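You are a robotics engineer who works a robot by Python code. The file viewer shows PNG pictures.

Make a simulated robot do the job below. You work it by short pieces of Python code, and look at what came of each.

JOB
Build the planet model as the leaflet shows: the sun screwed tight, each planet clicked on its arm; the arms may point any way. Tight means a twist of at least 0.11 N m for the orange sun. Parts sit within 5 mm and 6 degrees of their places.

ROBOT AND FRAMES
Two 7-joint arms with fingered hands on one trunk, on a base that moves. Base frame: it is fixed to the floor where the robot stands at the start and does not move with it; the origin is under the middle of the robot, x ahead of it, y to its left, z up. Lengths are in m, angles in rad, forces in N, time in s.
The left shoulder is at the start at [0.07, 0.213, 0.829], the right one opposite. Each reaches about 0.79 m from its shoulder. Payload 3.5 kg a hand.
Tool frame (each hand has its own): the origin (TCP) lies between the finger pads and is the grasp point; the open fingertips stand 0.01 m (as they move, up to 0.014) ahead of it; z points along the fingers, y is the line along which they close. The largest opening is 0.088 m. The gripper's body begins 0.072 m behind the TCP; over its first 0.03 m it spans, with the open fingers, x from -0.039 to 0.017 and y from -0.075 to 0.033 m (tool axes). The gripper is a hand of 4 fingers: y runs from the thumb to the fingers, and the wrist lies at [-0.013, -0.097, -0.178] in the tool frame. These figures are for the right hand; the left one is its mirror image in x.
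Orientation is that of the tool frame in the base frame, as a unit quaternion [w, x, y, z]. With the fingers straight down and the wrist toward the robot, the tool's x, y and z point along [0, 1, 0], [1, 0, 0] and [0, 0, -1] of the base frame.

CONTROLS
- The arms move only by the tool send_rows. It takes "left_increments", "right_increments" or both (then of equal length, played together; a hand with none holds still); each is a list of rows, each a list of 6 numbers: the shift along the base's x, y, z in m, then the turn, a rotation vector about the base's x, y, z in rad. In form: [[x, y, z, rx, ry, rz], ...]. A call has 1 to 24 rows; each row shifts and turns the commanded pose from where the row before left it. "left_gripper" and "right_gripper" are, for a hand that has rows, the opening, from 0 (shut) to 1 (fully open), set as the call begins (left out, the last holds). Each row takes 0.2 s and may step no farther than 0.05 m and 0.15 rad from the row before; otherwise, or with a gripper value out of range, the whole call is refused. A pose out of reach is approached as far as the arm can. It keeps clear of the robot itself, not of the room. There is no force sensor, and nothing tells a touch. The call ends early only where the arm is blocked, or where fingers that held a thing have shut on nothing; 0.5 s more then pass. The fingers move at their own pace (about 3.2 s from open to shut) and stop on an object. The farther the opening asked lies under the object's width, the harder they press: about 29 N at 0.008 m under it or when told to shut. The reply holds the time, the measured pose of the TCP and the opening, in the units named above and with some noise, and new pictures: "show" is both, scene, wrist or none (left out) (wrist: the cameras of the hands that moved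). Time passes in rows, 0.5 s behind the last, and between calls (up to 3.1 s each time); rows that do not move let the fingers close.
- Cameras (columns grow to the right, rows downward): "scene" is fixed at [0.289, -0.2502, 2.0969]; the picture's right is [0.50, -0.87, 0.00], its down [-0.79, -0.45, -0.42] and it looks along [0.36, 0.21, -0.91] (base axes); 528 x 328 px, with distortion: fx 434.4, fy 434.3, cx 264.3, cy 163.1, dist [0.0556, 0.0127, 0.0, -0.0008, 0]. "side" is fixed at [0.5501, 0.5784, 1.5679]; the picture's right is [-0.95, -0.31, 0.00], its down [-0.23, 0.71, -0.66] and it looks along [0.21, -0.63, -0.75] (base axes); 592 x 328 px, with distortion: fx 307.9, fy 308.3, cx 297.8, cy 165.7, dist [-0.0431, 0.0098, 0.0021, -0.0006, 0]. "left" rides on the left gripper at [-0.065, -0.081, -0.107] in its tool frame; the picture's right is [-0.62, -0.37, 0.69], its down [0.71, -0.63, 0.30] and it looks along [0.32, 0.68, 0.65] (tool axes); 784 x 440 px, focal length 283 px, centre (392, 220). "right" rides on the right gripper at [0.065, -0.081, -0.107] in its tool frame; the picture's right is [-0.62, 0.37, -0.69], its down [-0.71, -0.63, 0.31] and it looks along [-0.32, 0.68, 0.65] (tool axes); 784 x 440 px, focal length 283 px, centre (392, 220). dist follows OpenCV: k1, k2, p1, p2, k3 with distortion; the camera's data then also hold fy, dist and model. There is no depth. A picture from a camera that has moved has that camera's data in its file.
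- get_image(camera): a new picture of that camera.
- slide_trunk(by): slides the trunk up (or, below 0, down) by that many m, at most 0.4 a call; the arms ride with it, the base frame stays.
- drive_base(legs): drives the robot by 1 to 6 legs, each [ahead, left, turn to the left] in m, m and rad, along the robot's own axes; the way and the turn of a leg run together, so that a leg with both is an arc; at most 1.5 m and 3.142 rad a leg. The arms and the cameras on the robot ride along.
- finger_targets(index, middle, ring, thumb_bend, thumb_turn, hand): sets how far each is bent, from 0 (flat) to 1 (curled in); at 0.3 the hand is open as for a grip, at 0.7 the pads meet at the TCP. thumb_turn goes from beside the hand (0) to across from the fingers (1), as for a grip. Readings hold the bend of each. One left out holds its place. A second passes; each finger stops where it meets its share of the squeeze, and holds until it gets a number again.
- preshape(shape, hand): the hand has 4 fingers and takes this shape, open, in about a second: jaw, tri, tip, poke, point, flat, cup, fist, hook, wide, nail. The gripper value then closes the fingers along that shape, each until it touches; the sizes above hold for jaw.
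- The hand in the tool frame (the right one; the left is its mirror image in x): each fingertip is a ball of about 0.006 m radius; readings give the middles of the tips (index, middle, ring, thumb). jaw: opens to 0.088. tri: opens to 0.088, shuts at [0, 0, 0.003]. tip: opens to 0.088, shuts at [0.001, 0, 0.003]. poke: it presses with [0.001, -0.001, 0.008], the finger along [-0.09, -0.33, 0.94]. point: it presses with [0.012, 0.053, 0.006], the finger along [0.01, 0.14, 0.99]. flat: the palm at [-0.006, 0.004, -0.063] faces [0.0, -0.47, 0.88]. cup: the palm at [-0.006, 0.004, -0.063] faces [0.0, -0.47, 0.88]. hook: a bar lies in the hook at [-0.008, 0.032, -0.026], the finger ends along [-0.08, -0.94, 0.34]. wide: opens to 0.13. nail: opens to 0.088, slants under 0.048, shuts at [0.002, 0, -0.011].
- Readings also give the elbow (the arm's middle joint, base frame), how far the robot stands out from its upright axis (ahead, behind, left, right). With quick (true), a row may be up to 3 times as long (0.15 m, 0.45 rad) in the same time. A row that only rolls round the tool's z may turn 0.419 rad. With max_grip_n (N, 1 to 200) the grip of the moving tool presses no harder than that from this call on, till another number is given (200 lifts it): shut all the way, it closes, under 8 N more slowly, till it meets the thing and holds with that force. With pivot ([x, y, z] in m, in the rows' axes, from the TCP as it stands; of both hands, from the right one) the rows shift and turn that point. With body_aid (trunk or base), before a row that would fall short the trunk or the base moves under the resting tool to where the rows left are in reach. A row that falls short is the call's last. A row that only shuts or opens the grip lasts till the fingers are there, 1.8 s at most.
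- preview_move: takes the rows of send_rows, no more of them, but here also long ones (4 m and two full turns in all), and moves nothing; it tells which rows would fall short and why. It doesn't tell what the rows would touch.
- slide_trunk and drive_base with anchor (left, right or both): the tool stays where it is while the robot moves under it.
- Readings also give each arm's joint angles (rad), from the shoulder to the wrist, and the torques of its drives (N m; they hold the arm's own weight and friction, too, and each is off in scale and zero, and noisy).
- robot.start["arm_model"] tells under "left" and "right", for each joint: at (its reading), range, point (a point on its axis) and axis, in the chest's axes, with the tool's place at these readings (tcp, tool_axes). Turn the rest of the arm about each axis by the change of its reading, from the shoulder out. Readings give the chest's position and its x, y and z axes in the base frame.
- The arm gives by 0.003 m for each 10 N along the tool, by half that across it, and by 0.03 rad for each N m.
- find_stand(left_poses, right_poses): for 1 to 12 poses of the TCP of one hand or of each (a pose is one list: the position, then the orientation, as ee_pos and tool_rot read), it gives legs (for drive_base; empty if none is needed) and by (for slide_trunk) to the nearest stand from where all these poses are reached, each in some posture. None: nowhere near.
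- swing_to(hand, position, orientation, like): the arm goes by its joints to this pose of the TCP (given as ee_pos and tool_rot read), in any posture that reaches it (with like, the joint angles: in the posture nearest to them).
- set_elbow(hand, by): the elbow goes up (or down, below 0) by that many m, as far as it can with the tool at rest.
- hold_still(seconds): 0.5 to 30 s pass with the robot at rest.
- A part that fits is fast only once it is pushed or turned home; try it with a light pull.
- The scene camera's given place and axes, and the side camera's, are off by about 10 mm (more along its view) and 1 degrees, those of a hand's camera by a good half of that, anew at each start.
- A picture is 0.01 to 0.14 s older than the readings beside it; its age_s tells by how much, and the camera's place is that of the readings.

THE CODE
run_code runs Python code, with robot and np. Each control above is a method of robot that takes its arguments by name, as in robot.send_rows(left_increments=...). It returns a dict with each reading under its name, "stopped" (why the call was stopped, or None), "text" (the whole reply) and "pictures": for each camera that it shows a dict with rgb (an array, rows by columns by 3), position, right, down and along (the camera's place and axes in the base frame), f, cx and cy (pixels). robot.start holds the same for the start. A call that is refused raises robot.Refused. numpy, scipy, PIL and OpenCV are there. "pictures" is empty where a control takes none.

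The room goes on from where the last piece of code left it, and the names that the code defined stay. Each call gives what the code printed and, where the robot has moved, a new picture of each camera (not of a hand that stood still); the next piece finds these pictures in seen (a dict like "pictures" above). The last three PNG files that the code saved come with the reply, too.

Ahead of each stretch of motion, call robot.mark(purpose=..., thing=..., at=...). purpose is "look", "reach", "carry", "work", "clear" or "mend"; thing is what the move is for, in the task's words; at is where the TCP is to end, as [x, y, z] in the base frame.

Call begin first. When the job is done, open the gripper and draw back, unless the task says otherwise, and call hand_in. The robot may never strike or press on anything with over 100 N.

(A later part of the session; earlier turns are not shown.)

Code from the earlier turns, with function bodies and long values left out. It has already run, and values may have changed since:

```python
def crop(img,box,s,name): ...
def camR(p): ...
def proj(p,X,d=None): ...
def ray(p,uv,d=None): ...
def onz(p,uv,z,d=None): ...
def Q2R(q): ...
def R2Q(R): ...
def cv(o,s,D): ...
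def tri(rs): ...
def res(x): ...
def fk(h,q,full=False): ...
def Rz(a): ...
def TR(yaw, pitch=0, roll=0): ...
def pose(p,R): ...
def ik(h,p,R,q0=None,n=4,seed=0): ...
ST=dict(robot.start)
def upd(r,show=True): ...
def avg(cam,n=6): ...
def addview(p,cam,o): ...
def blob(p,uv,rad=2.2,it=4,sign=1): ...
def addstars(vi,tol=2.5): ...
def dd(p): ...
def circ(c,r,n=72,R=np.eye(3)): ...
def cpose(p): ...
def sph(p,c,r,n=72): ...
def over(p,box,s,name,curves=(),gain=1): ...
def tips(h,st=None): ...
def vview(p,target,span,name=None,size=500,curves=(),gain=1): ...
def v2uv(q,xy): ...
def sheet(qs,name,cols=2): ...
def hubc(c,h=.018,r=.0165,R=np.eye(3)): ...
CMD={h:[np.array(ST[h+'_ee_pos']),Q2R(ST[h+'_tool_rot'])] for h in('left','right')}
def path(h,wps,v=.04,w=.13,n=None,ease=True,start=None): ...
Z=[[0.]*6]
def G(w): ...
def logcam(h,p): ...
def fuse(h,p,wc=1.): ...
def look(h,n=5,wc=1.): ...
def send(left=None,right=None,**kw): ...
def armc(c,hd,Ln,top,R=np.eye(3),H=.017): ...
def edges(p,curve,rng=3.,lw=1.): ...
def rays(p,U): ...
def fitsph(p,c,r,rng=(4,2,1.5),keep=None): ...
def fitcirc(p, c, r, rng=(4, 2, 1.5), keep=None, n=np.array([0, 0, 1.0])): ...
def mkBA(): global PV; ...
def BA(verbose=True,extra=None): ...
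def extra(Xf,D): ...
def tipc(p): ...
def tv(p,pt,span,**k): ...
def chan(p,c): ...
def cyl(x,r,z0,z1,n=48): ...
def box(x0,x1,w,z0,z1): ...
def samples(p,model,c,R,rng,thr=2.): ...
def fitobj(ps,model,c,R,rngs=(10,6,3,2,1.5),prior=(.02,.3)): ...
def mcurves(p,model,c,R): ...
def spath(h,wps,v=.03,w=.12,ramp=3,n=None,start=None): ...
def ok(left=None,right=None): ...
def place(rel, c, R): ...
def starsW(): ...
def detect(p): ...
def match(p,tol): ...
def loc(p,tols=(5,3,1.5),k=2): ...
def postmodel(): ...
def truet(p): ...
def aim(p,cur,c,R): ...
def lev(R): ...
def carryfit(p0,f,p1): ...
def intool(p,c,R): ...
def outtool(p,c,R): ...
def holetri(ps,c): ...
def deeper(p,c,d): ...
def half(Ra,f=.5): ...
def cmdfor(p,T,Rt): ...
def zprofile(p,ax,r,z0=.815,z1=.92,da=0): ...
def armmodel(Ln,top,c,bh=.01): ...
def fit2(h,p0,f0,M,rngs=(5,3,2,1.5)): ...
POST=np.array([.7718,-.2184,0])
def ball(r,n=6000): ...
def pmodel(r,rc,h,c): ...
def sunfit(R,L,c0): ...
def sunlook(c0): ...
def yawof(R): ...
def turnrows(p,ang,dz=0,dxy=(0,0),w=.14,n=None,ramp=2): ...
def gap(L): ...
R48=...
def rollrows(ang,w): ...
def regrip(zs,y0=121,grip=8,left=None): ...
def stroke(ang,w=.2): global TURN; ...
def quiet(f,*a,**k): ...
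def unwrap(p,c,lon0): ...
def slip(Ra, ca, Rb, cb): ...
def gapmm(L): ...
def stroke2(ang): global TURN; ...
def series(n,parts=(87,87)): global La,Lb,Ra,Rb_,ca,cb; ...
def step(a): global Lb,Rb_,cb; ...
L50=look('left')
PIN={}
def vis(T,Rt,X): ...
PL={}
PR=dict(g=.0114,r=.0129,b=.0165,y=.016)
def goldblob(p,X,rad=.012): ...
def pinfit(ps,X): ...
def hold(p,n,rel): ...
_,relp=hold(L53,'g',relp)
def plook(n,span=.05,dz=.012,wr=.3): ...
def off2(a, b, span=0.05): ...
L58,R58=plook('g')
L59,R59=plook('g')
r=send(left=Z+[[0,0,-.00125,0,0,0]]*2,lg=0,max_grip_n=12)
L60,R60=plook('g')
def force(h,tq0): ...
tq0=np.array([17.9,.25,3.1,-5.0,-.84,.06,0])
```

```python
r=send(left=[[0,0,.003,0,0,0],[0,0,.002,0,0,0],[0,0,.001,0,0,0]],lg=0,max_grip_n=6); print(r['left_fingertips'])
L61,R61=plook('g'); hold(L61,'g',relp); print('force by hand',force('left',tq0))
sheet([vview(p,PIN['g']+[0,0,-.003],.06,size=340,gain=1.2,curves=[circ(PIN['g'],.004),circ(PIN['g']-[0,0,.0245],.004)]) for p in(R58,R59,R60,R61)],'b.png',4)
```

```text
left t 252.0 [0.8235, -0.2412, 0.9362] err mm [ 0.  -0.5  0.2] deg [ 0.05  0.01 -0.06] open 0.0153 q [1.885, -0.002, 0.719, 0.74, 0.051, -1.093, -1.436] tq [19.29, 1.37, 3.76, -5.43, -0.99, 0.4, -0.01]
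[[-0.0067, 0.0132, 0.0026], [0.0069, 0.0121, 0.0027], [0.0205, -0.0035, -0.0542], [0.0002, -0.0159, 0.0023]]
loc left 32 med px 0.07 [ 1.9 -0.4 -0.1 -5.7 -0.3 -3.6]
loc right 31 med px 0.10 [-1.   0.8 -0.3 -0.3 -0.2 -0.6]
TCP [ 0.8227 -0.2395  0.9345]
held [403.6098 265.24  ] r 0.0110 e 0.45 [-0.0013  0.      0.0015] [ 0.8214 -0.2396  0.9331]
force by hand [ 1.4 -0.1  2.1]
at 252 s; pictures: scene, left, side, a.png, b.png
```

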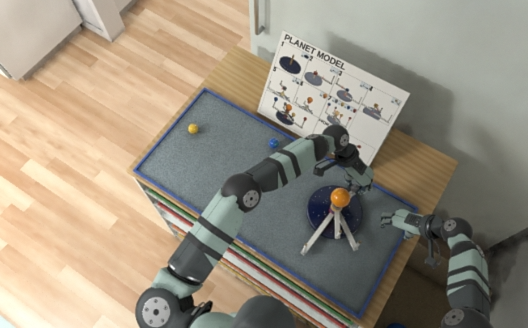

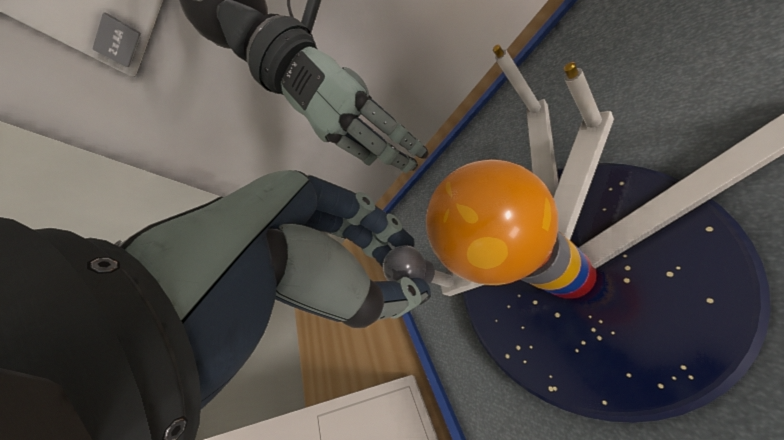

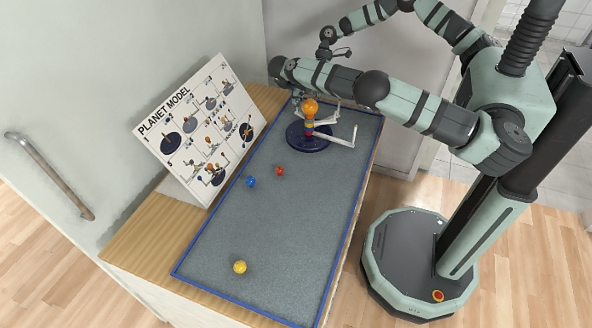

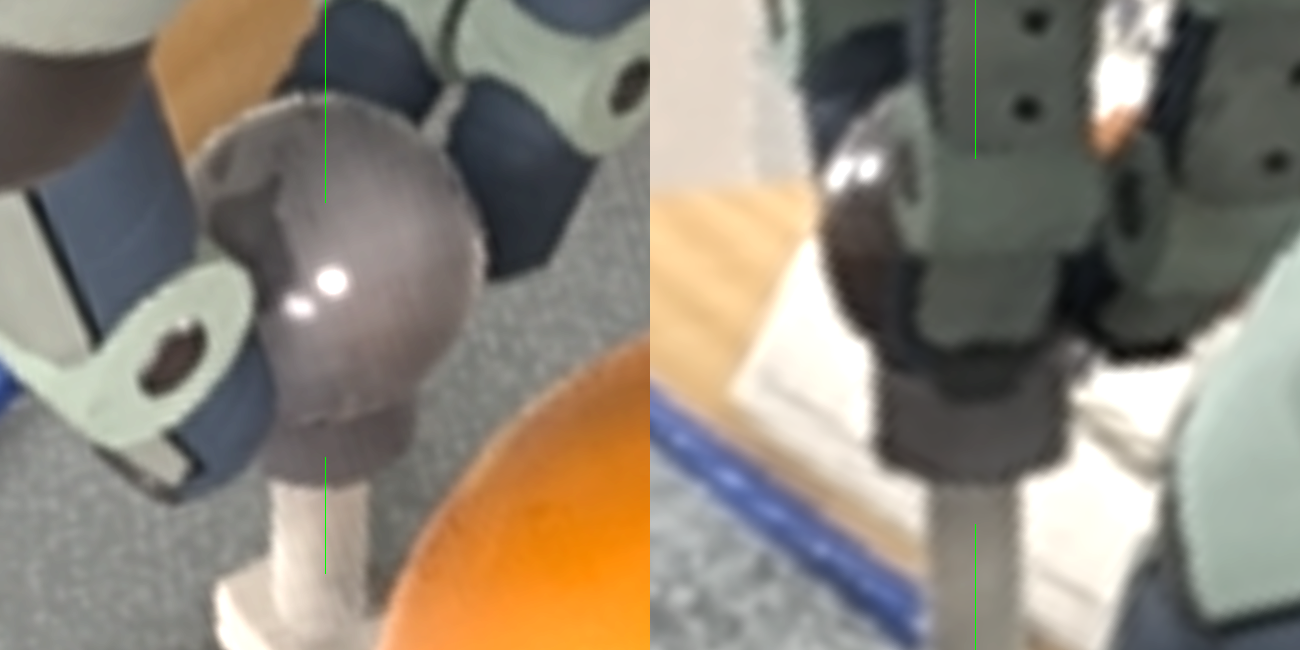

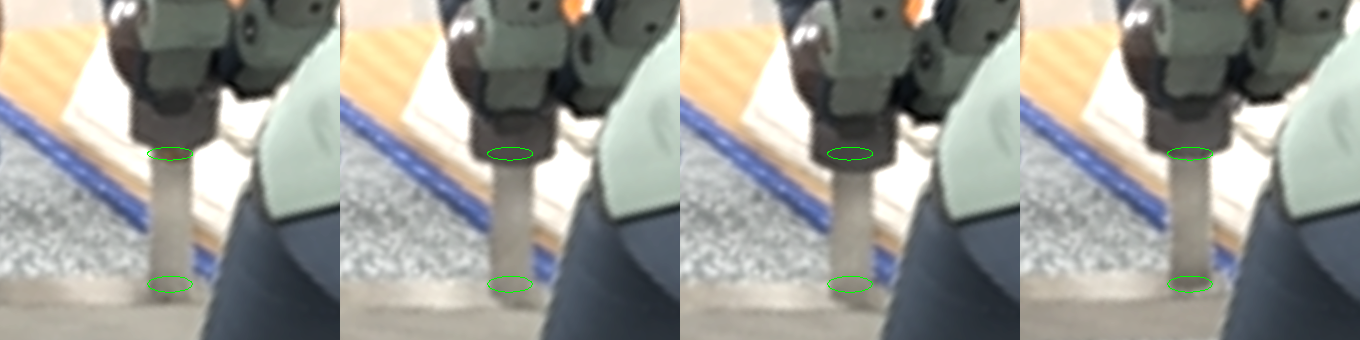

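```python
robot.mark(purpose='clear',thing='grey planet',at=[PIN['g'][0],PIN['g'][1],.975])
r=send(left=[[0,0,-.0025,0,0,0]]+Z*2,lg=G(.032)); print(r['left_fingertips'])
YP=PL['y'][0]*[1,1,0]
rows=spath('left',[(CMD['left'][0]+[0,0,.035],None),([.835,-.15,.985],TR(-75,-1)),([.80,.22,.94],TR(-5,-1)),(YP+[0,0,.89],TR(8,-1)),(YP+[0,0,.86],TR(8,-1))],v=.042,w=.14,ramp=2); print(len(rows))
robot.mark(purpose='reach',thing='yellow planet',at=[YP[0],YP[1],.83])
if r['left_opening']>.028 and ok(rows):
    r=send(left=rows,lg=G(.042)); print(r['left_fingertips'])
    L62=look('left'); R62=look('right',wc=.3); loc(R62)
    c,uv,r_,e=fitsph(L62,PL['y'][0],PR['y'],rng=(5,3,1.5)); print(c,r_,e,onz(L62,uv,.8283,dd(L62)),truet(L62)[0])
    sheet([vview(L62,PL['y'][0],.08,size=600,gain=1.3,curves=[sph(L62,c,PR['y'])]),vview(R62,POST+[0,0,.92],.2,size=600)],'a.png')
```

```text
left t 253.1 [0.8238, -0.2404, 0.9325] err mm [ 0.3  0.3 -1. ] deg [-0.07  0.02 -0.06] open 0.0292 q [1.881, 0.0, 0.717, 0.742, 0.049, -1.089, -1.438] tq [17.86, 0.43, 3.33, -4.45, -0.74, -0.01, 0.05]
[[-0.0073, 0.0214, 0.0037], [0.0076, 0.0216, 0.0041], [0.0212, -0.0051, -0.0526], [0.0001, -0.0229, 0.0033]]
17
Traceback (most recent call last):
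  File "code81", line 8, in <module>
    r=send(left=rows,lg=G(.042)); print(r['left_fingertips'])
  File "code16", line 5, in send
    r=_send(left,right,**kw)
  File "code12", line 23, in send
    r=robot.send_rows(**a,**kw); upd(r,False)
Refused: row 3 steps farther than a row can; nothing moved
at 253 s; pictures: scene, left, side
```

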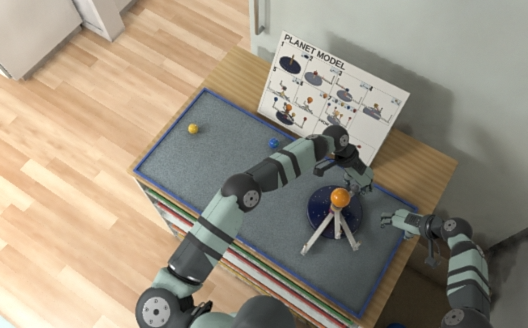

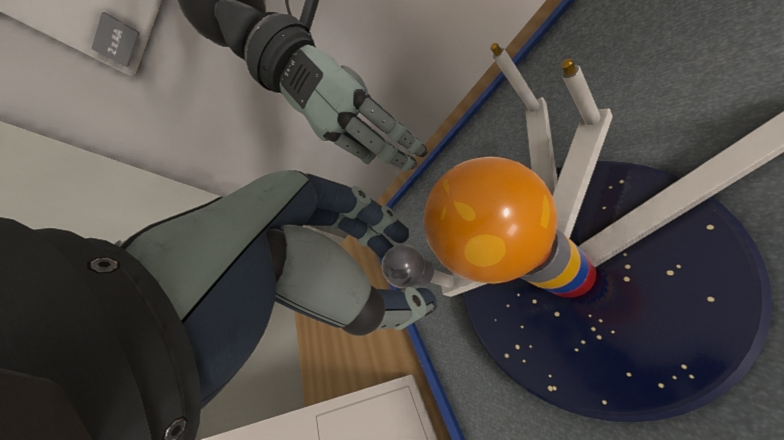

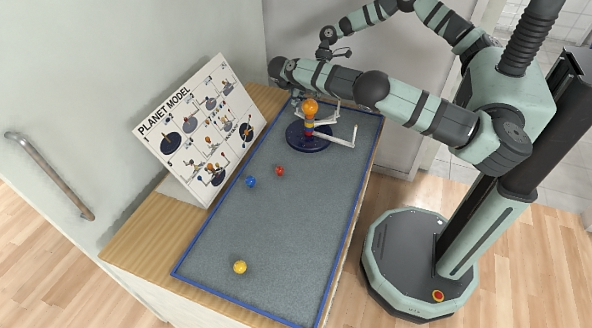

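```python
_spath=spath
def spath(h,wps,v=.03,w=.12,**k):
    while True:
        rows=_spath(h,wps,v=v,w=w,**k); a=np.array(rows)
        if (np.linalg.norm(a[:,:3],axis=1).max()<.049 and np.linalg.norm(a[:,3:],axis=1).max()<.148) or 'n' in k: return rows
        v*=.95; w*=.95
rows=spath('left',[(CMD['left'][0]+[0,0,.04],None),([.835,-.15,.99],TR(-78,-1)),([.80,.22,.94],TR(-5,-1)),(YP+[0,0,.89],TR(8,-1)),(YP+[0,0,.86],TR(8,-1))],v=.042,w=.14,ramp=3); print(len(rows))
if ok(rows):
    r=send(left=rows,lg=G(.042)); print(r['left_fingertips'])
    L62=look('left'); R62=look('right',wc=.3); loc(R62)
    c,uv,r_,e=fitsph(L62,PL['y'][0],PR['y'],rng=(5,3,1.5)); print(c,r_,e,onz(L62,uv,.8283,dd(L62)),truet(L62)[0])
    sheet([vview(L62,PL['y'][0],.08,size=600,gain=1.3,curves=[sph(L62,c,PR['y'])]),vview(R62,POST+[0,0,.92],.2,size=600)],'a.png')
```

```text
19
left t 257.4 [0.7924, 0.3176, 0.8584] err mm [-0.4  2.2 -1.6] deg [-0.14 -0.23  0.03] open 0.0406 q [2.131, 1.011, 0.426, 1.157, 0.393, -0.255, -1.052] tq [12.83, -7.55, 4.82, -3.24, -0.94, 0.24, 0.06]
[[-0.0078, 0.0274, 0.0037], [0.0064, 0.0267, 0.0041], [0.0215, -0.0062, -0.0459], [0.0002, -0.0281, 0.0018]]
loc right 30 med px 0.12 [-1.   0.5 -0.3  0.1 -1.1 -0.2]
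[0.7926 0.3141 0.8292] 0.01614133278591597 0.21924444015776354 [0.7931 0.3146 0.8283] [0.7923 0.3173 0.8594]
at 257 s; pictures: scene, left, side, a.png
```

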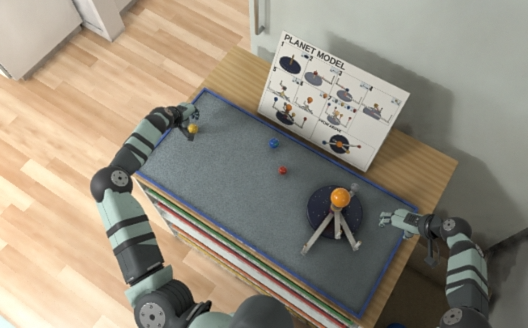

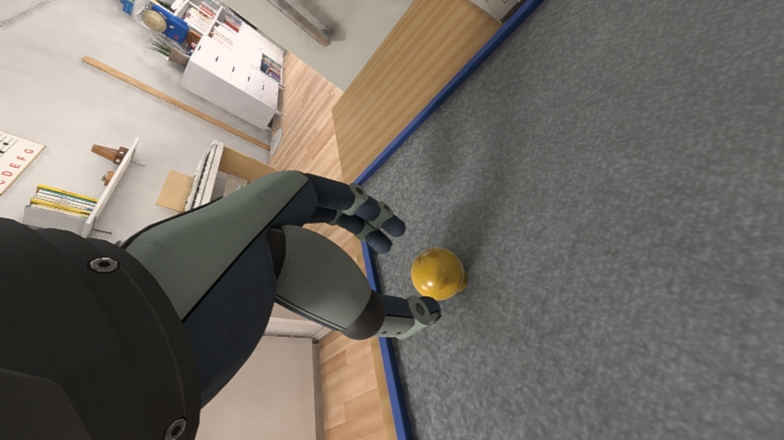

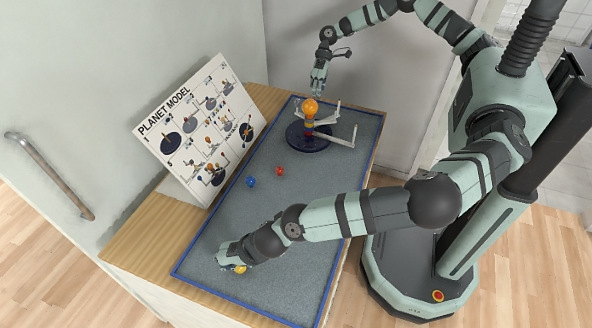

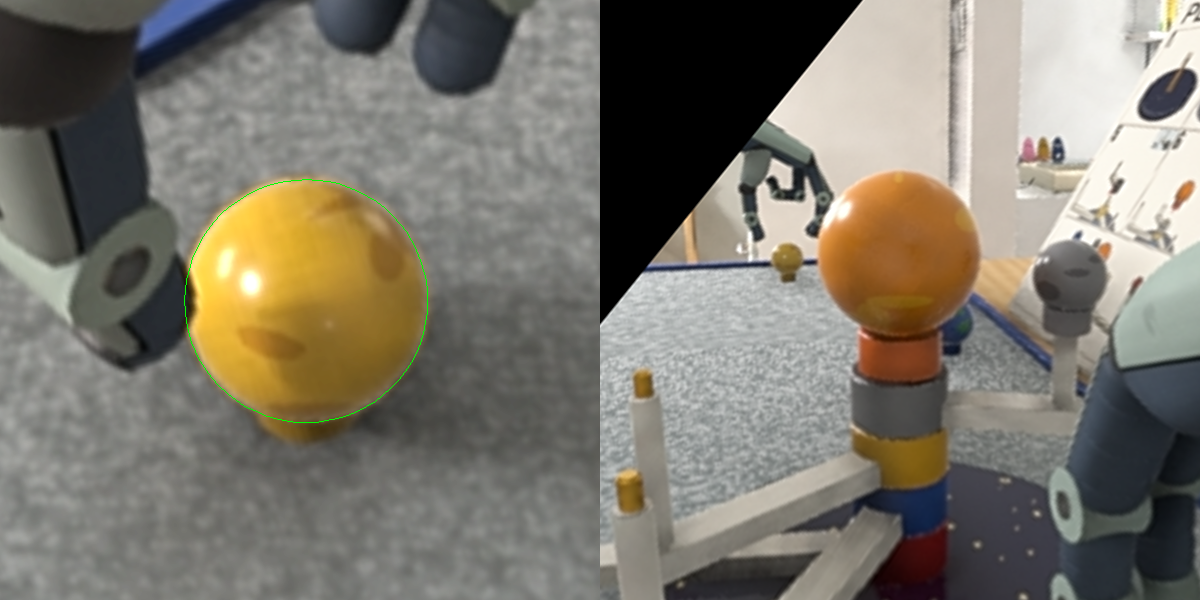

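```python
PIN['y']=pinfit([L58,R62,R48],PIN['y'])
bp_=onz(L58,(497,52),.914,dd(L58))-[0,0,.0035]; _g=goldblob; goldblob=lambda p,X,rad=.006:_g(p,X,rad); PIN['b']=pinfit([L58,R62,L50],bp_)
def pick(n,L,yaw,xy=None):
    zc=.8053+PR[n]+.007; c,uv,r_,e=fitsph(L,np.r_[PL[n][0][:2],zc],PR[n],rng=(5,3,1.5)); c=onz(L,uv,zc,dd(L))
    tg=cmdfor(L,c+[0,0,.0015]+TR(yaw)@[0,.0005,0],TR(yaw,-1))
    r=send(left=spath('left',[tg],v=.011,ramp=2),lg=G(2*PR[n]+.008))
    r=send(left=Z,lg=0,max_grip_n=6); print(r['left_fingertips'])
    La=look('left'); c,uv,r_,e=fitsph(La,c,PR[n],rng=(5,3,1.5)); c=onz(La,uv,zc,dd(La)); rel=intool(La,c,np.eye(3))[0]; print('grip',uv,r_,rel)
    r=send(left=spath('left',[(CMD['left'][0]+[0,0,.018],None)],v=.009,ramp=2)); print(r['left_fingertips'])
    Lb=look('left'); c2,rel2=hold(Lb,n,rel)
    sheet([tv(p,[0,0,.005],.07,size=500,gain=1.5) for p in(La,Lb)],'b.png')
    return Lb,c2,rel2,np.linalg.norm(rel2-rel)<.0015
L63,c63,relp,good=pick('y',L62,8)
robot.mark(purpose='carry',thing='yellow planet',at=[PIN['y'][0],PIN['y'][1],.935])
if good:
    tg=aim(L63,(c63,np.eye(3)),PIN['y']+[0,0,.007+.023+.011],Rz(-53))
    rows=spath('left',[([.78,.27,.89],TR(3,-1)),([.685,-.14,.96],TR(-38,-1)),tg],v=.034)
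    if ok(rows):
        r=send(left=rows); print(r['left_fingertips'])
        L64,R64=plook('y',.06,.018); c64,_=hold(L64,'y',relp); print(c64-PIN['y'])
```

```text
pin 3 [ 0.6917 -0.2625  0.9097] r 0.0914 hd -151.2 [np.float64(0.7), np.float64(0.1), np.float64(0.4)]
pin 3 [ 0.6931 -0.3215  0.9089] r 0.1297 hd -127.4 [np.float64(1.1), np.float64(1.5), np.float64(0.1)]
left t 259.3 [0.7924, 0.3118, 0.8313] err mm [-1.6 -1.   0.9] deg [-0.13 -0.41 -0.03] open 0.0399 q [2.042, 1.004, 0.44, 1.154, 0.325, -0.218, -1.026] tq [11.92, -6.36, 4.84, -3.7, -0.84, 0.2, 0.07]
left t 260.8 [0.7923, 0.3118, 0.8311] err mm [-1.7 -1.   0.7] deg [-0.22 -0.33 -0.12] open 0.022 q [2.042, 1.004, 0.44, 1.154, 0.325, -0.218, -1.026] tq [12.5, -5.95, 4.76, -3.83, -0.89, 0.19, 0.01]
[[-0.0079, 0.0138, 0.0032], [0.008, 0.0158, 0.0038], [0.0212, -0.0068, -0.049], [0.0002, -0.0209, 0.0015]]
grip [397.7454 271.4231] 0.016003298388006047 [0.0042 0.0003 0.0019]
left t 262.1 [0.7939, 0.3122, 0.848] err mm [-0.1 -0.6 -0.4] deg [-0.05 -0.32 -0.12] open 0.0219 q [2.101, 1.002, 0.426, 1.168, 0.365, -0.23, -1.031] tq [12.49, -6.96, 4.77, -3.47, -0.93, 0.22, 0.03]
[[-0.0075, 0.0142, 0.0027], [0.0082, 0.0151, 0.0023], [0.0208, -0.0046, -0.0544], [0.0004, -0.021, 0.0018]]
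held [396.946  272.7296] r 0.0163 e 0.29 [ 0.0049 -0.      0.0017] [0.7931 0.3172 0.8463]
left t 267.4 [0.6889, -0.2662, 0.9531] err mm [ 0.5 -0.7  0.3] deg [-0.19  0.15 -0.21] open 0.0219 q [2.318, 0.199, 0.939, 1.897, 0.497, -0.016, -0.586] tq [12.84, 1.79, 4.79, -3.86, -0.7, 0.32, 0.02]
[[-0.0075, 0.0142, 0.0027], [0.0069, 0.0161, 0.0033], [0.0215, -0.003, -0.0549], [0.0003, -0.0203, 0.0026]]
loc left 23 med px 0.09 [ 2.  -0.3 -0.9 -1.6 -0.2 -3.7]
loc right 31 med px 0.10 [-1.4  0.7  0.2  0.2 -1.2 -2.6]
TCP [ 0.6867 -0.2656  0.9524]
held [396.945 271.533] r 0.0162 e 0.25 [0.0045 0.0005 0.0016] [ 0.6902 -0.2627  0.9508]
[-0.0015 -0.0002  0.0411]
at 267 s; pictures: scene, left, side, b.png, a.png
```

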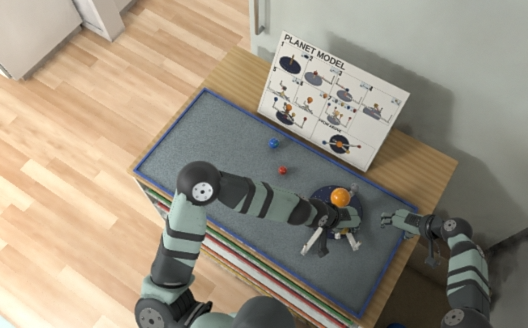

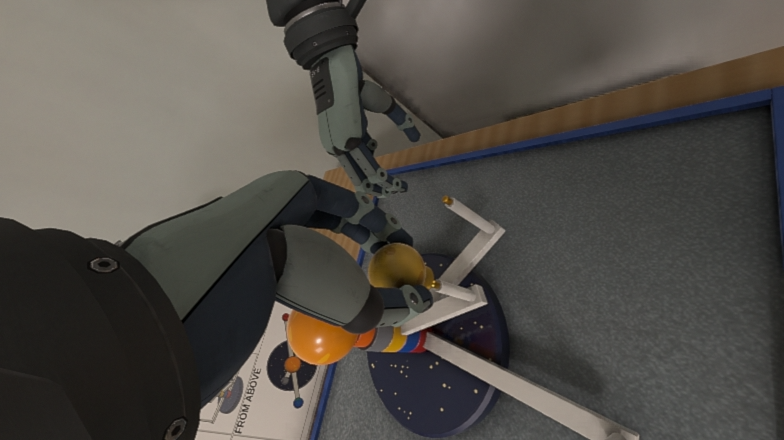

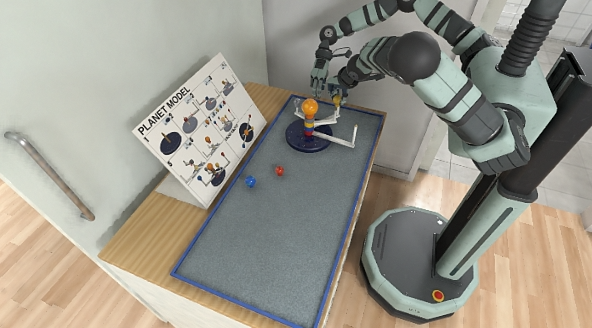

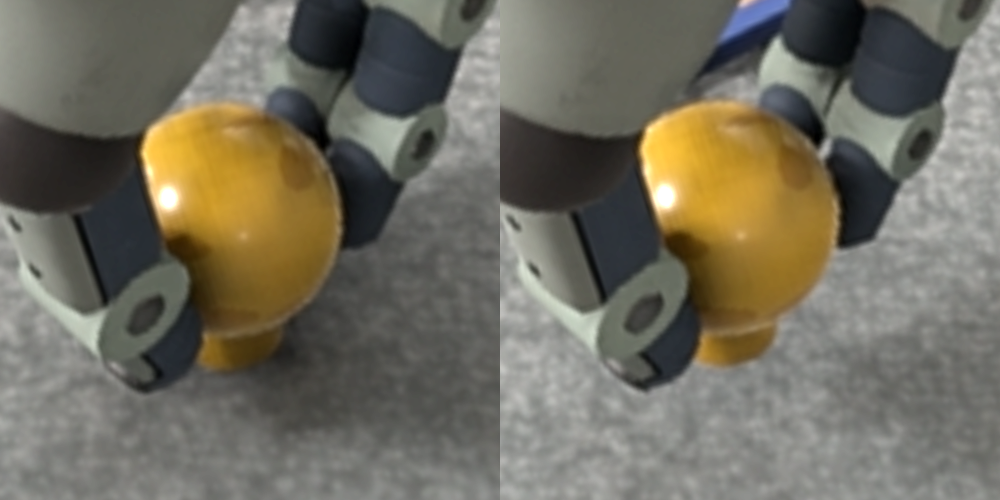

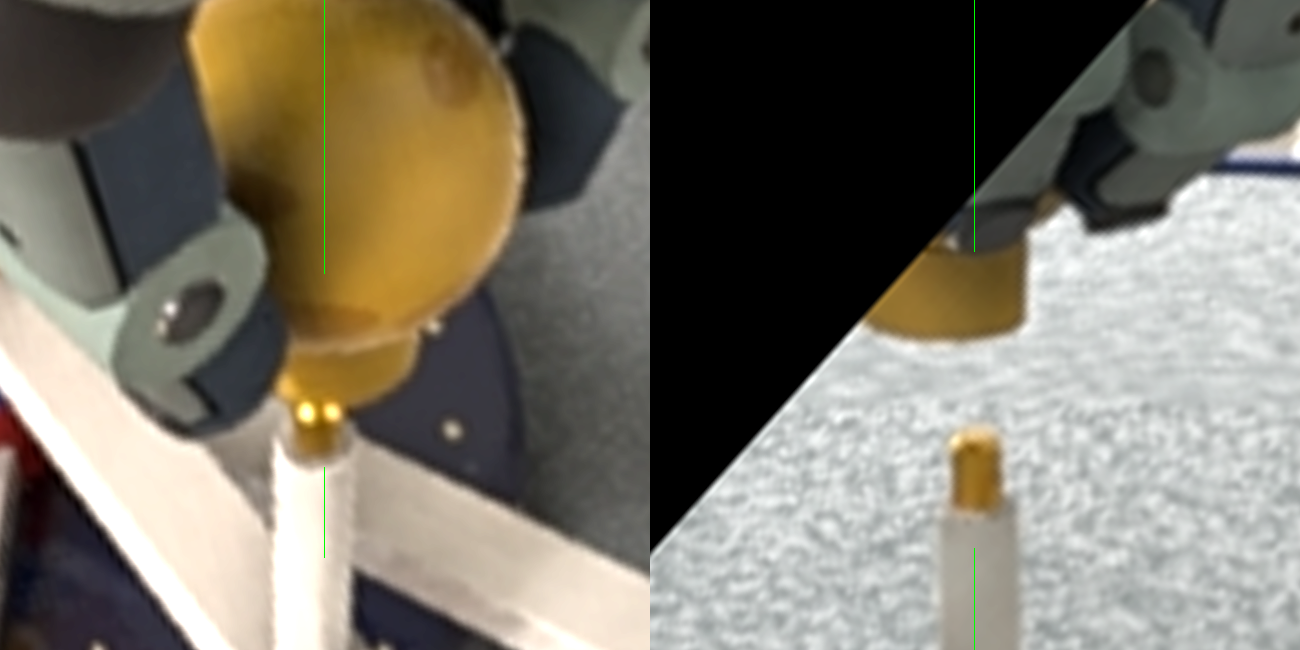

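```python
d=off2(20,-31,.06)
r=send(left=path('left',[(CMD['left'][0]-d*.92+[0,0,-.009],None)],n=3)); print(r['left_fingertips'])
L65,R65=plook('y'); hold(L65,'y',relp); tq0=np.array(ST['left_joint torques'])
```

```text
offset mm [-2.749 -1.53 ]
left t 268.3 [0.6905, -0.2659, 0.943] err mm [-0.4 -1.8 -0.8] deg [-0.18  0.14 -0.32] open 0.022 q [2.297, 0.194, 0.927, 1.892, 0.485, 0.002, -0.597] tq [12.46, 1.13, 4.58, -3.89, -0.69, 0.41, -0.01]
[[-0.0075, 0.0142, 0.0027], [0.0069, 0.0161, 0.0033], [0.0215, -0.003, -0.0549], [0.0003, -0.0203, 0.0026]]
loc left 24 med px 0.09 [ 0.6 -0.  -1.2 -2.2 -0.2 -5.5]
loc right 31 med px 0.11 [-1.3  0.6  0.3  0.3 -1.2 -2.6]
TCP [ 0.6891 -0.2646  0.9436]
held [397.1774 271.7691] r 0.0163 e 0.16 [0.0045 0.0003 0.0017] [ 0.6926 -0.2617  0.9418]
at 268 s; pictures: scene, left, side, a.png
```

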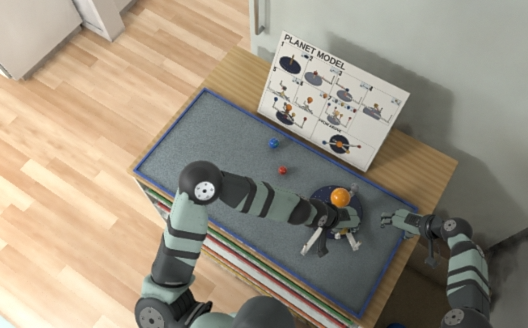

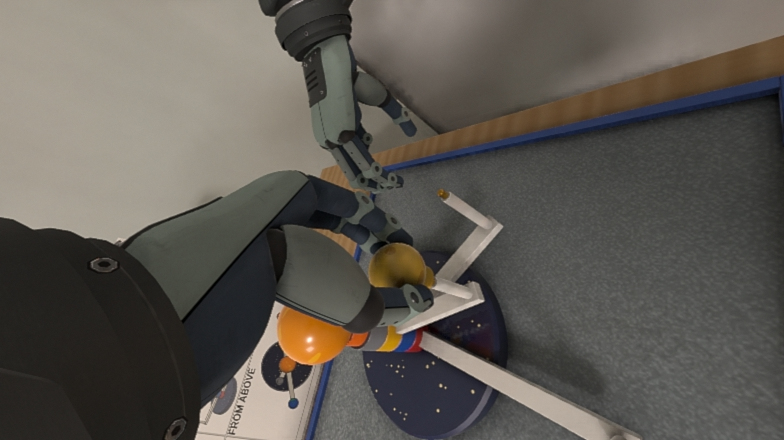

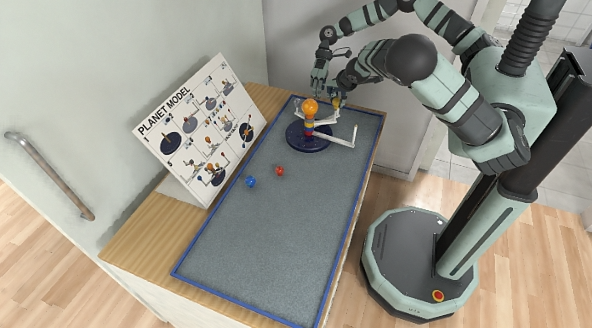

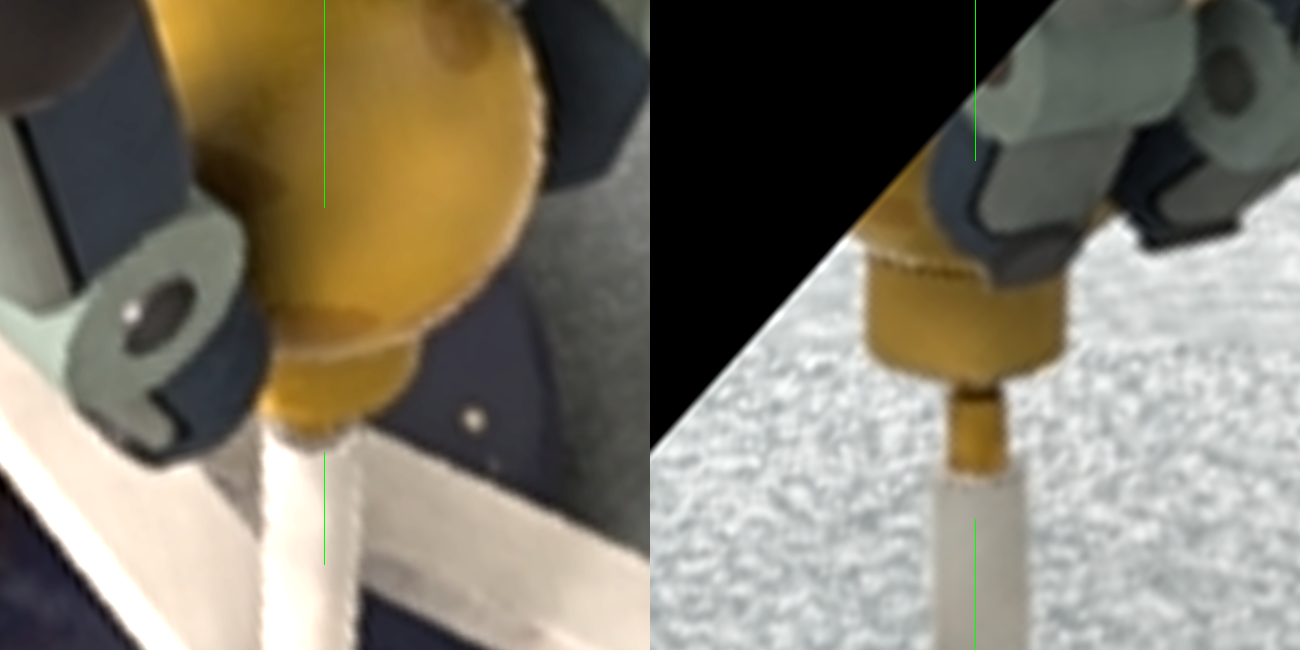

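```python
d=off2(9,-11)
robot.mark(purpose='work',thing='yellow planet',at=[PIN['y'][0],PIN['y'][1],.934])
r=send(left=[[-d[0],-d[1],-.0012,0,0,0],[0,0,-.002,0,0,0],[0,0,-.002,0,0,0],[0,0,-.002,0,0,0]]); print(r['left_fingertips'])
L66,R66=plook('y'); hold(L66,'y',relp); print('force by hand',force('left',tq0))
```

```text
offset mm [-0.8016 -0.5936]
left t 269.5 [0.6921, -0.2642, 0.9349] err mm [ 0.4 -0.7 -1.7] deg [-0.23  0.25 -0.32] open 0.0219 q [2.281, 0.192, 0.916, 1.892, 0.476, 0.017, -0.606] tq [12.97, 1.02, 4.41, -3.85, -0.48, 0.32, 0.03]
[[-0.0075, 0.0142, 0.0027], [0.0069, 0.0161, 0.0033], [0.0215, -0.003, -0.0549], [0.0012, -0.0205, 0.002]]
loc left 24 med px 0.09 [ 1.2 -0.3 -1.5 -1.8 -0.3 -4. ]
loc right 31 med px 0.10 [-1.4  0.6  0.4  0.2 -1.  -2.6]
TCP [ 0.69   -0.2637  0.936 ]
held [396.8609 271.9184] r 0.0163 e 0.14 [0.0047 0.0003 0.0016] [ 0.6936 -0.2607  0.9344]
force by hand [-0.6  1.   0.5]
at 270 s; pictures: scene, left, side, a.png
```

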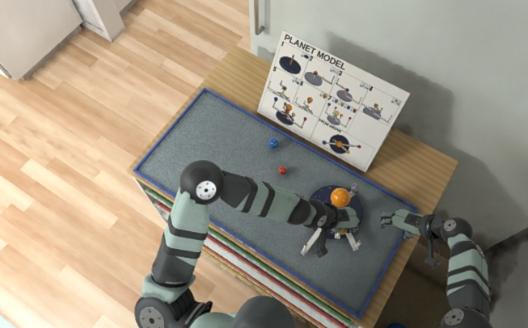

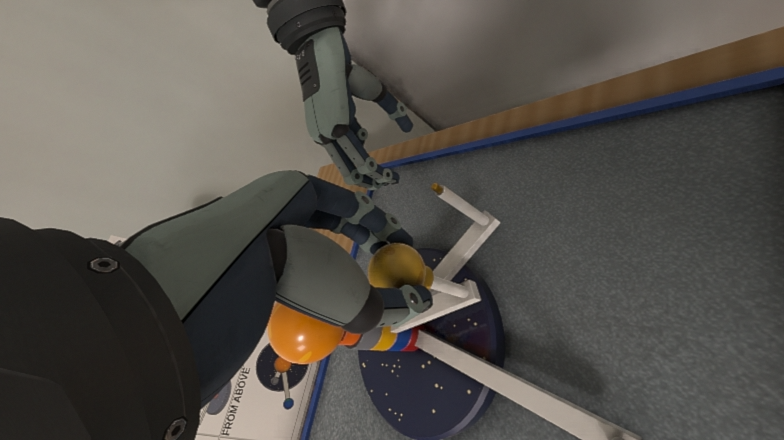

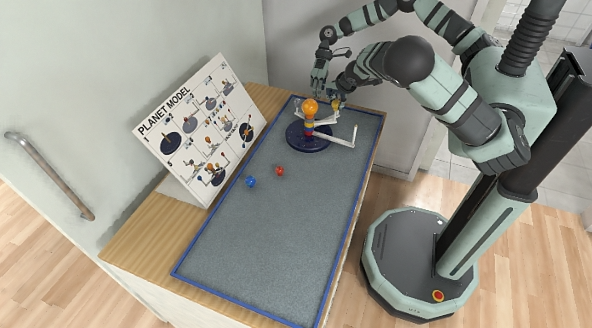

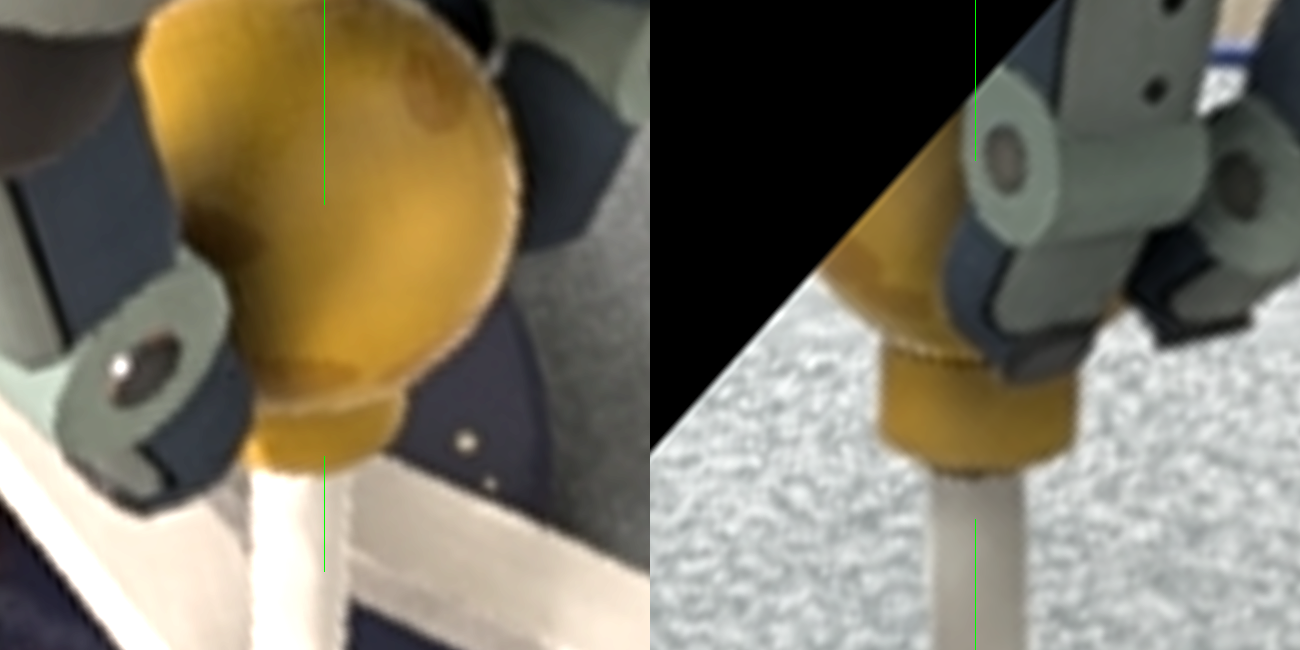

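```python
tq0=(tq0+np.array(ST['left_joint torques']))/2
r=send(left=[[0,0,-.0015,0,0,0]]*4,lg=0,max_grip_n=10); print(r['left_fingertips'])
L67,R67=plook('y'); hold(L67,'y',relp); print('force by hand',force('left',tq0))
def rodsheet(n,ps,Lr,span=.09,gain=1.1): sheet([vview(p,PIN[n]+[0,0,-Lr/2+.005],span,size=450,gain=gain,curves=[circ(PIN[n],.004),circ(PIN[n]-[0,0,Lr],.004)]) for p in ps],'b.png',3)
rodsheet('y',[R66,R67],.042)
```

```text
left t 270.6 [0.6908, -0.2654, 0.9314] err mm [-0.9 -1.9  0.8] deg [-0.14  0.04 -0.32] open 0.0207 q [2.272, 0.188, 0.913, 1.892, 0.471, 0.028, -0.607] tq [11.62, 1.76, 2.73, -3.53, 0.2, 0.46, -0.05]
[[-0.0071, 0.0154, 0.0041], [0.008, 0.0156, 0.0032], [0.0215, -0.003, -0.0549], [0.0009, -0.0189, 0.003]]
loc left 23 med px 0.06 [ 0.9 -1.2 -1.7 -1.  -0.5 -5. ]
loc right 32 med px 0.11 [-1.6  0.7  0.5  0.4 -1.  -1.6]
TCP [ 0.6892 -0.2654  0.9324]
held [395.95   270.6363] r 0.0163 e 0.18 [0.0045 0.001  0.0011] [ 0.6931 -0.263   0.9313]
force by hand [ 1.7  1.7 -3. ]
at 271 s; pictures: scene, left, side, a.png, b.png
```

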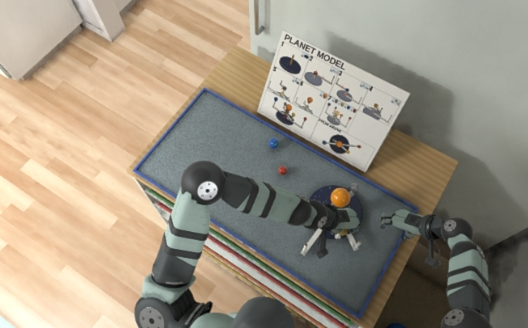

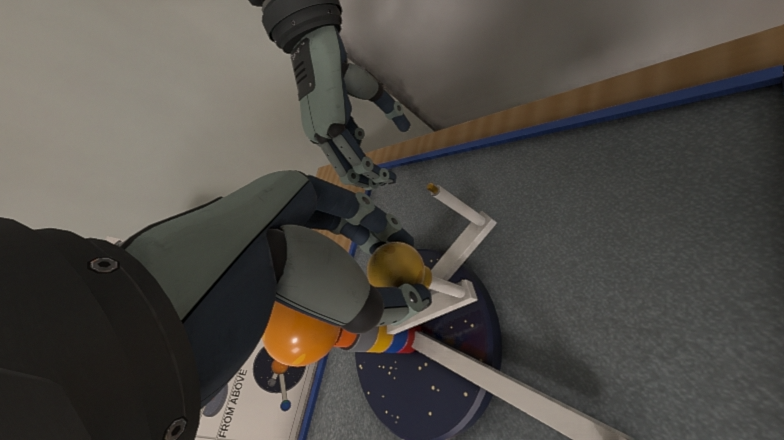

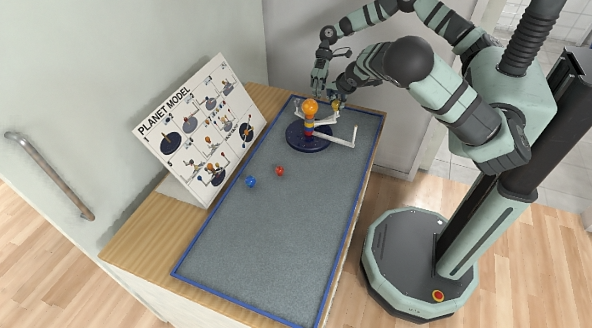

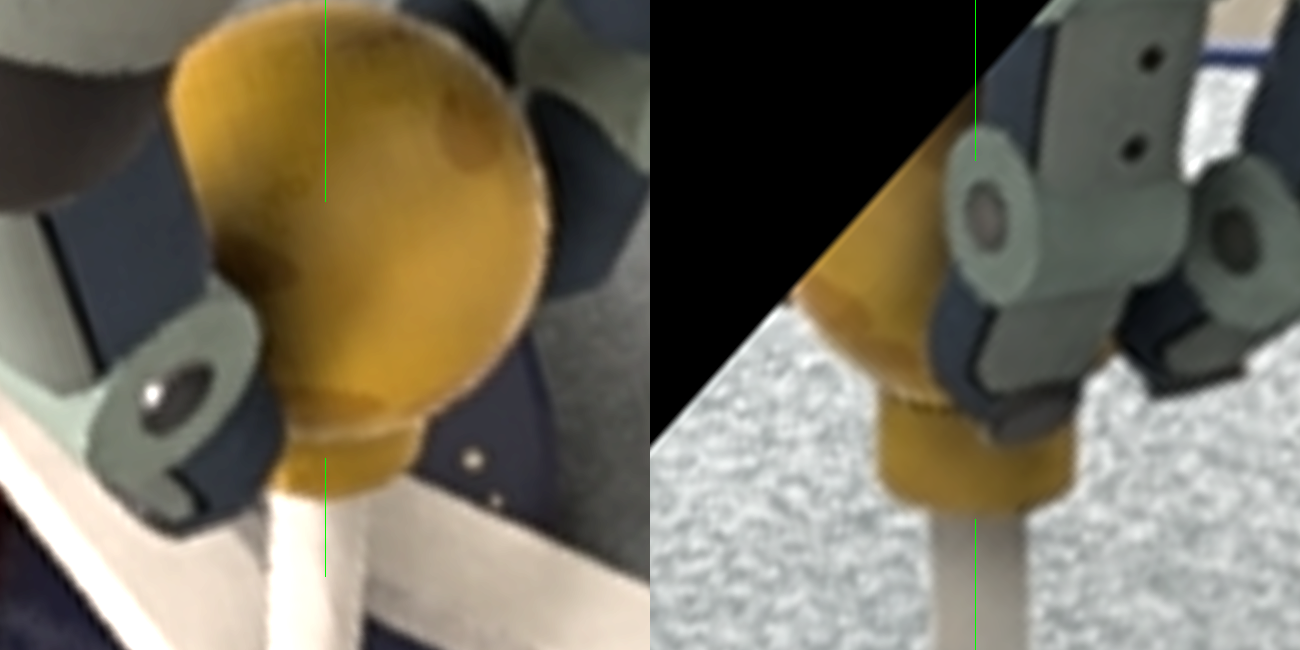

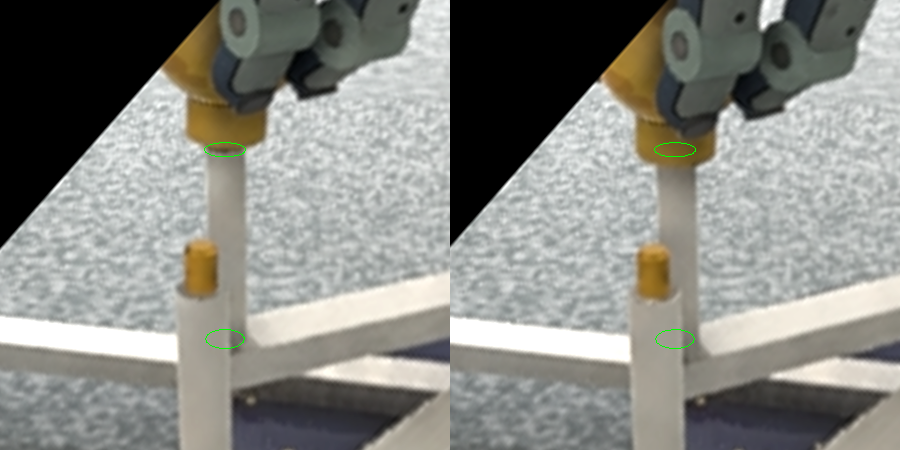

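```python
r=send(left=[[0,0,.003,0,0,0],[0,0,.0025,0,0,0],[0,0,.0012,0,0,0]],lg=0,max_grip_n=6); print(r['left_fingertips'])
L68,R68=plook('y'); hold(L68,'y',relp); print('force by hand',force('left',tq0)); rodsheet('y',[R66,R67,R68],.042)
```

```text
left t 271.5 [0.6923, -0.2639, 0.9358] err mm [ 0.6 -0.4 -1.5] deg [-0.14  0.04 -0.21] open 0.0201 q [2.283, 0.192, 0.915, 1.89, 0.475, 0.016, -0.606] tq [13.23, 1.22, 4.45, -3.88, -0.33, 0.45, 0.02]
[[-0.0085, 0.0143, 0.0029], [0.0078, 0.0166, 0.0042], [0.0215, -0.003, -0.0549], [0.0006, -0.0205, 0.0012]]
loc left 24 med px 0.08 [ 1.2 -0.1 -0.6 -1.3 -0.3 -4.2]
loc right 32 med px 0.12 [-1.3  0.7  0.2  0.2 -1.4 -1.9]
TCP [ 0.6906 -0.2636  0.9363]
held [397.0172 271.7051] r 0.0164 e 0.19 [0.0046 0.0004 0.0017] [ 0.6941 -0.2607  0.9346]
force by hand [-0.   1.1  1. ]
at 272 s; pictures: scene, left, side, a.png, b.png
```

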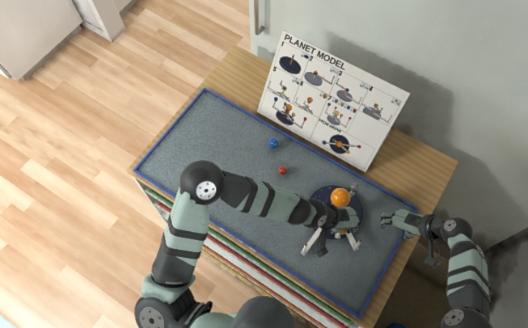

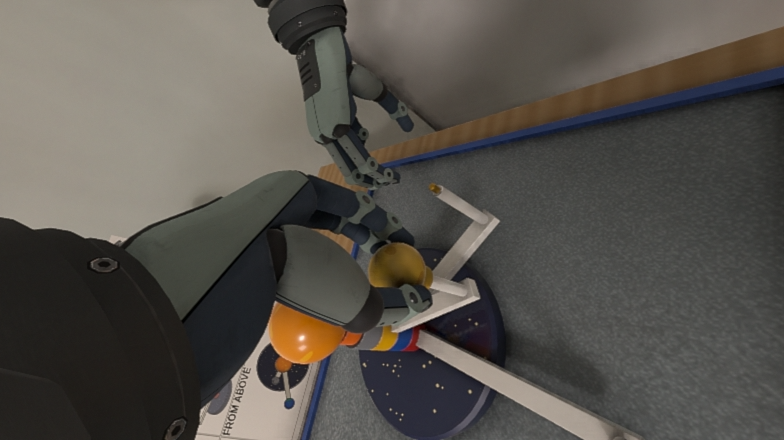

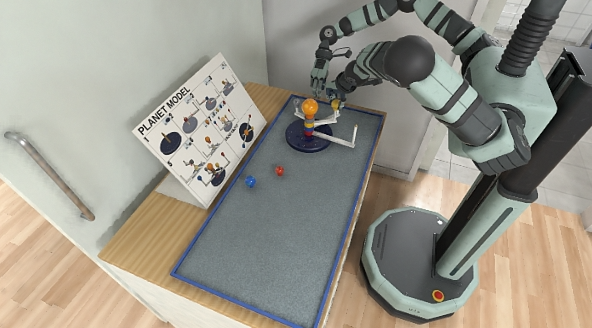

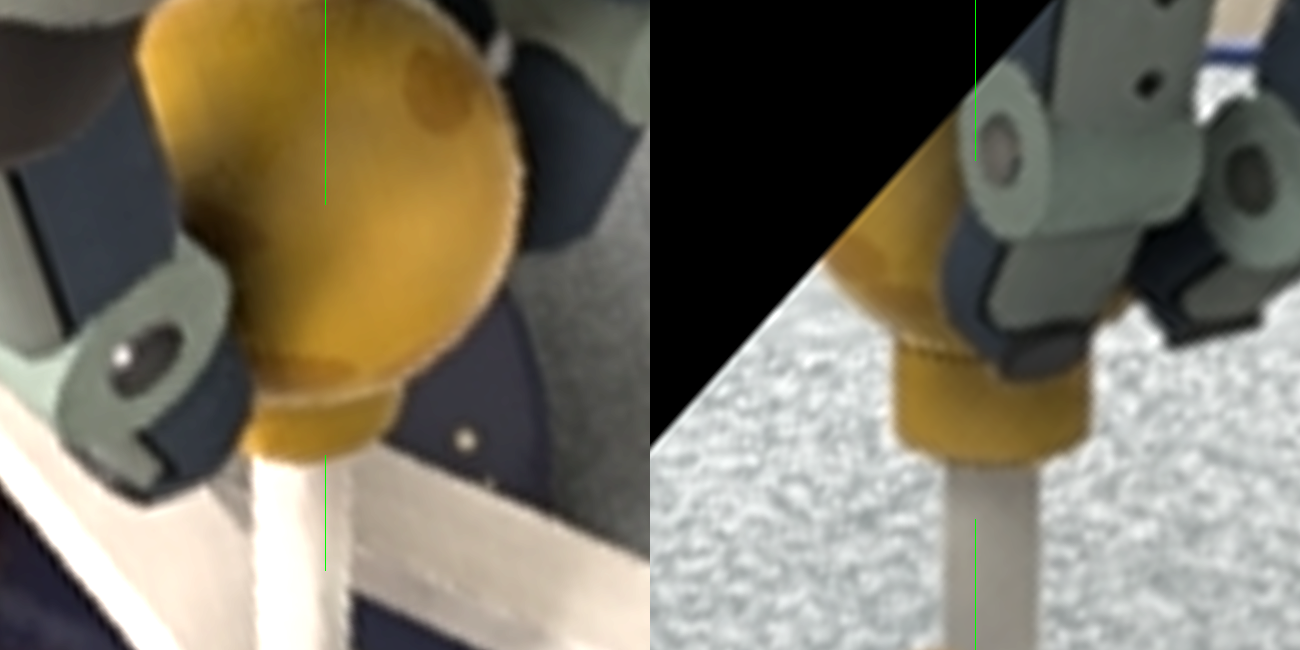

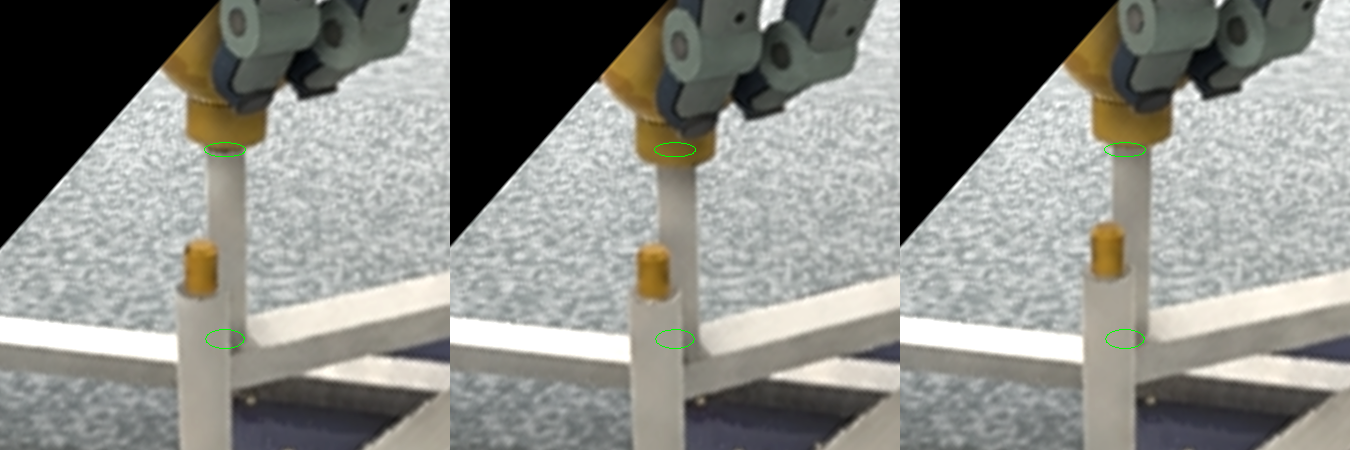

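```python
r=send(left=[[0,0,.0012,0,0,0]]); print(r['left_fingertips'])
L69,R69=plook('y'); hold(L69,'y',relp); print('force by hand',force('left',tq0)); rodsheet('y',[R66,R68,R69],.042)
```

```text
left t 272.0 [0.6918, -0.2629, 0.9381] err mm [ 0.1  0.6 -0.4] deg [-0.14  0.04 -0.32] open 0.0201 q [2.286, 0.195, 0.915, 1.892, 0.475, 0.014, -0.607] tq [13.24, 1.98, 4.58, -4.06, -0.42, 0.29, 0.05]
[[-0.0085, 0.0143, 0.0029], [0.0078, 0.0166, 0.0042], [0.0215, -0.003, -0.0549], [0.0006, -0.0205, 0.0012]]
loc left 24 med px 0.09 [ 1.1  0.3 -0.4 -0.9 -0.8 -6. ]
loc right 31 med px 0.11 [-1.4  0.6  0.3 -0.  -0.9 -1.8]
TCP [ 0.6906 -0.2628  0.9377]
held [396.8149 271.5979] r 0.0163 e 0.22 [0.0046 0.0005 0.0016] [ 0.6942 -0.2599  0.9361]
force by hand [-1.1  1.8  2.5]
at 272 s; pictures: scene, side, a.png, b.png
```

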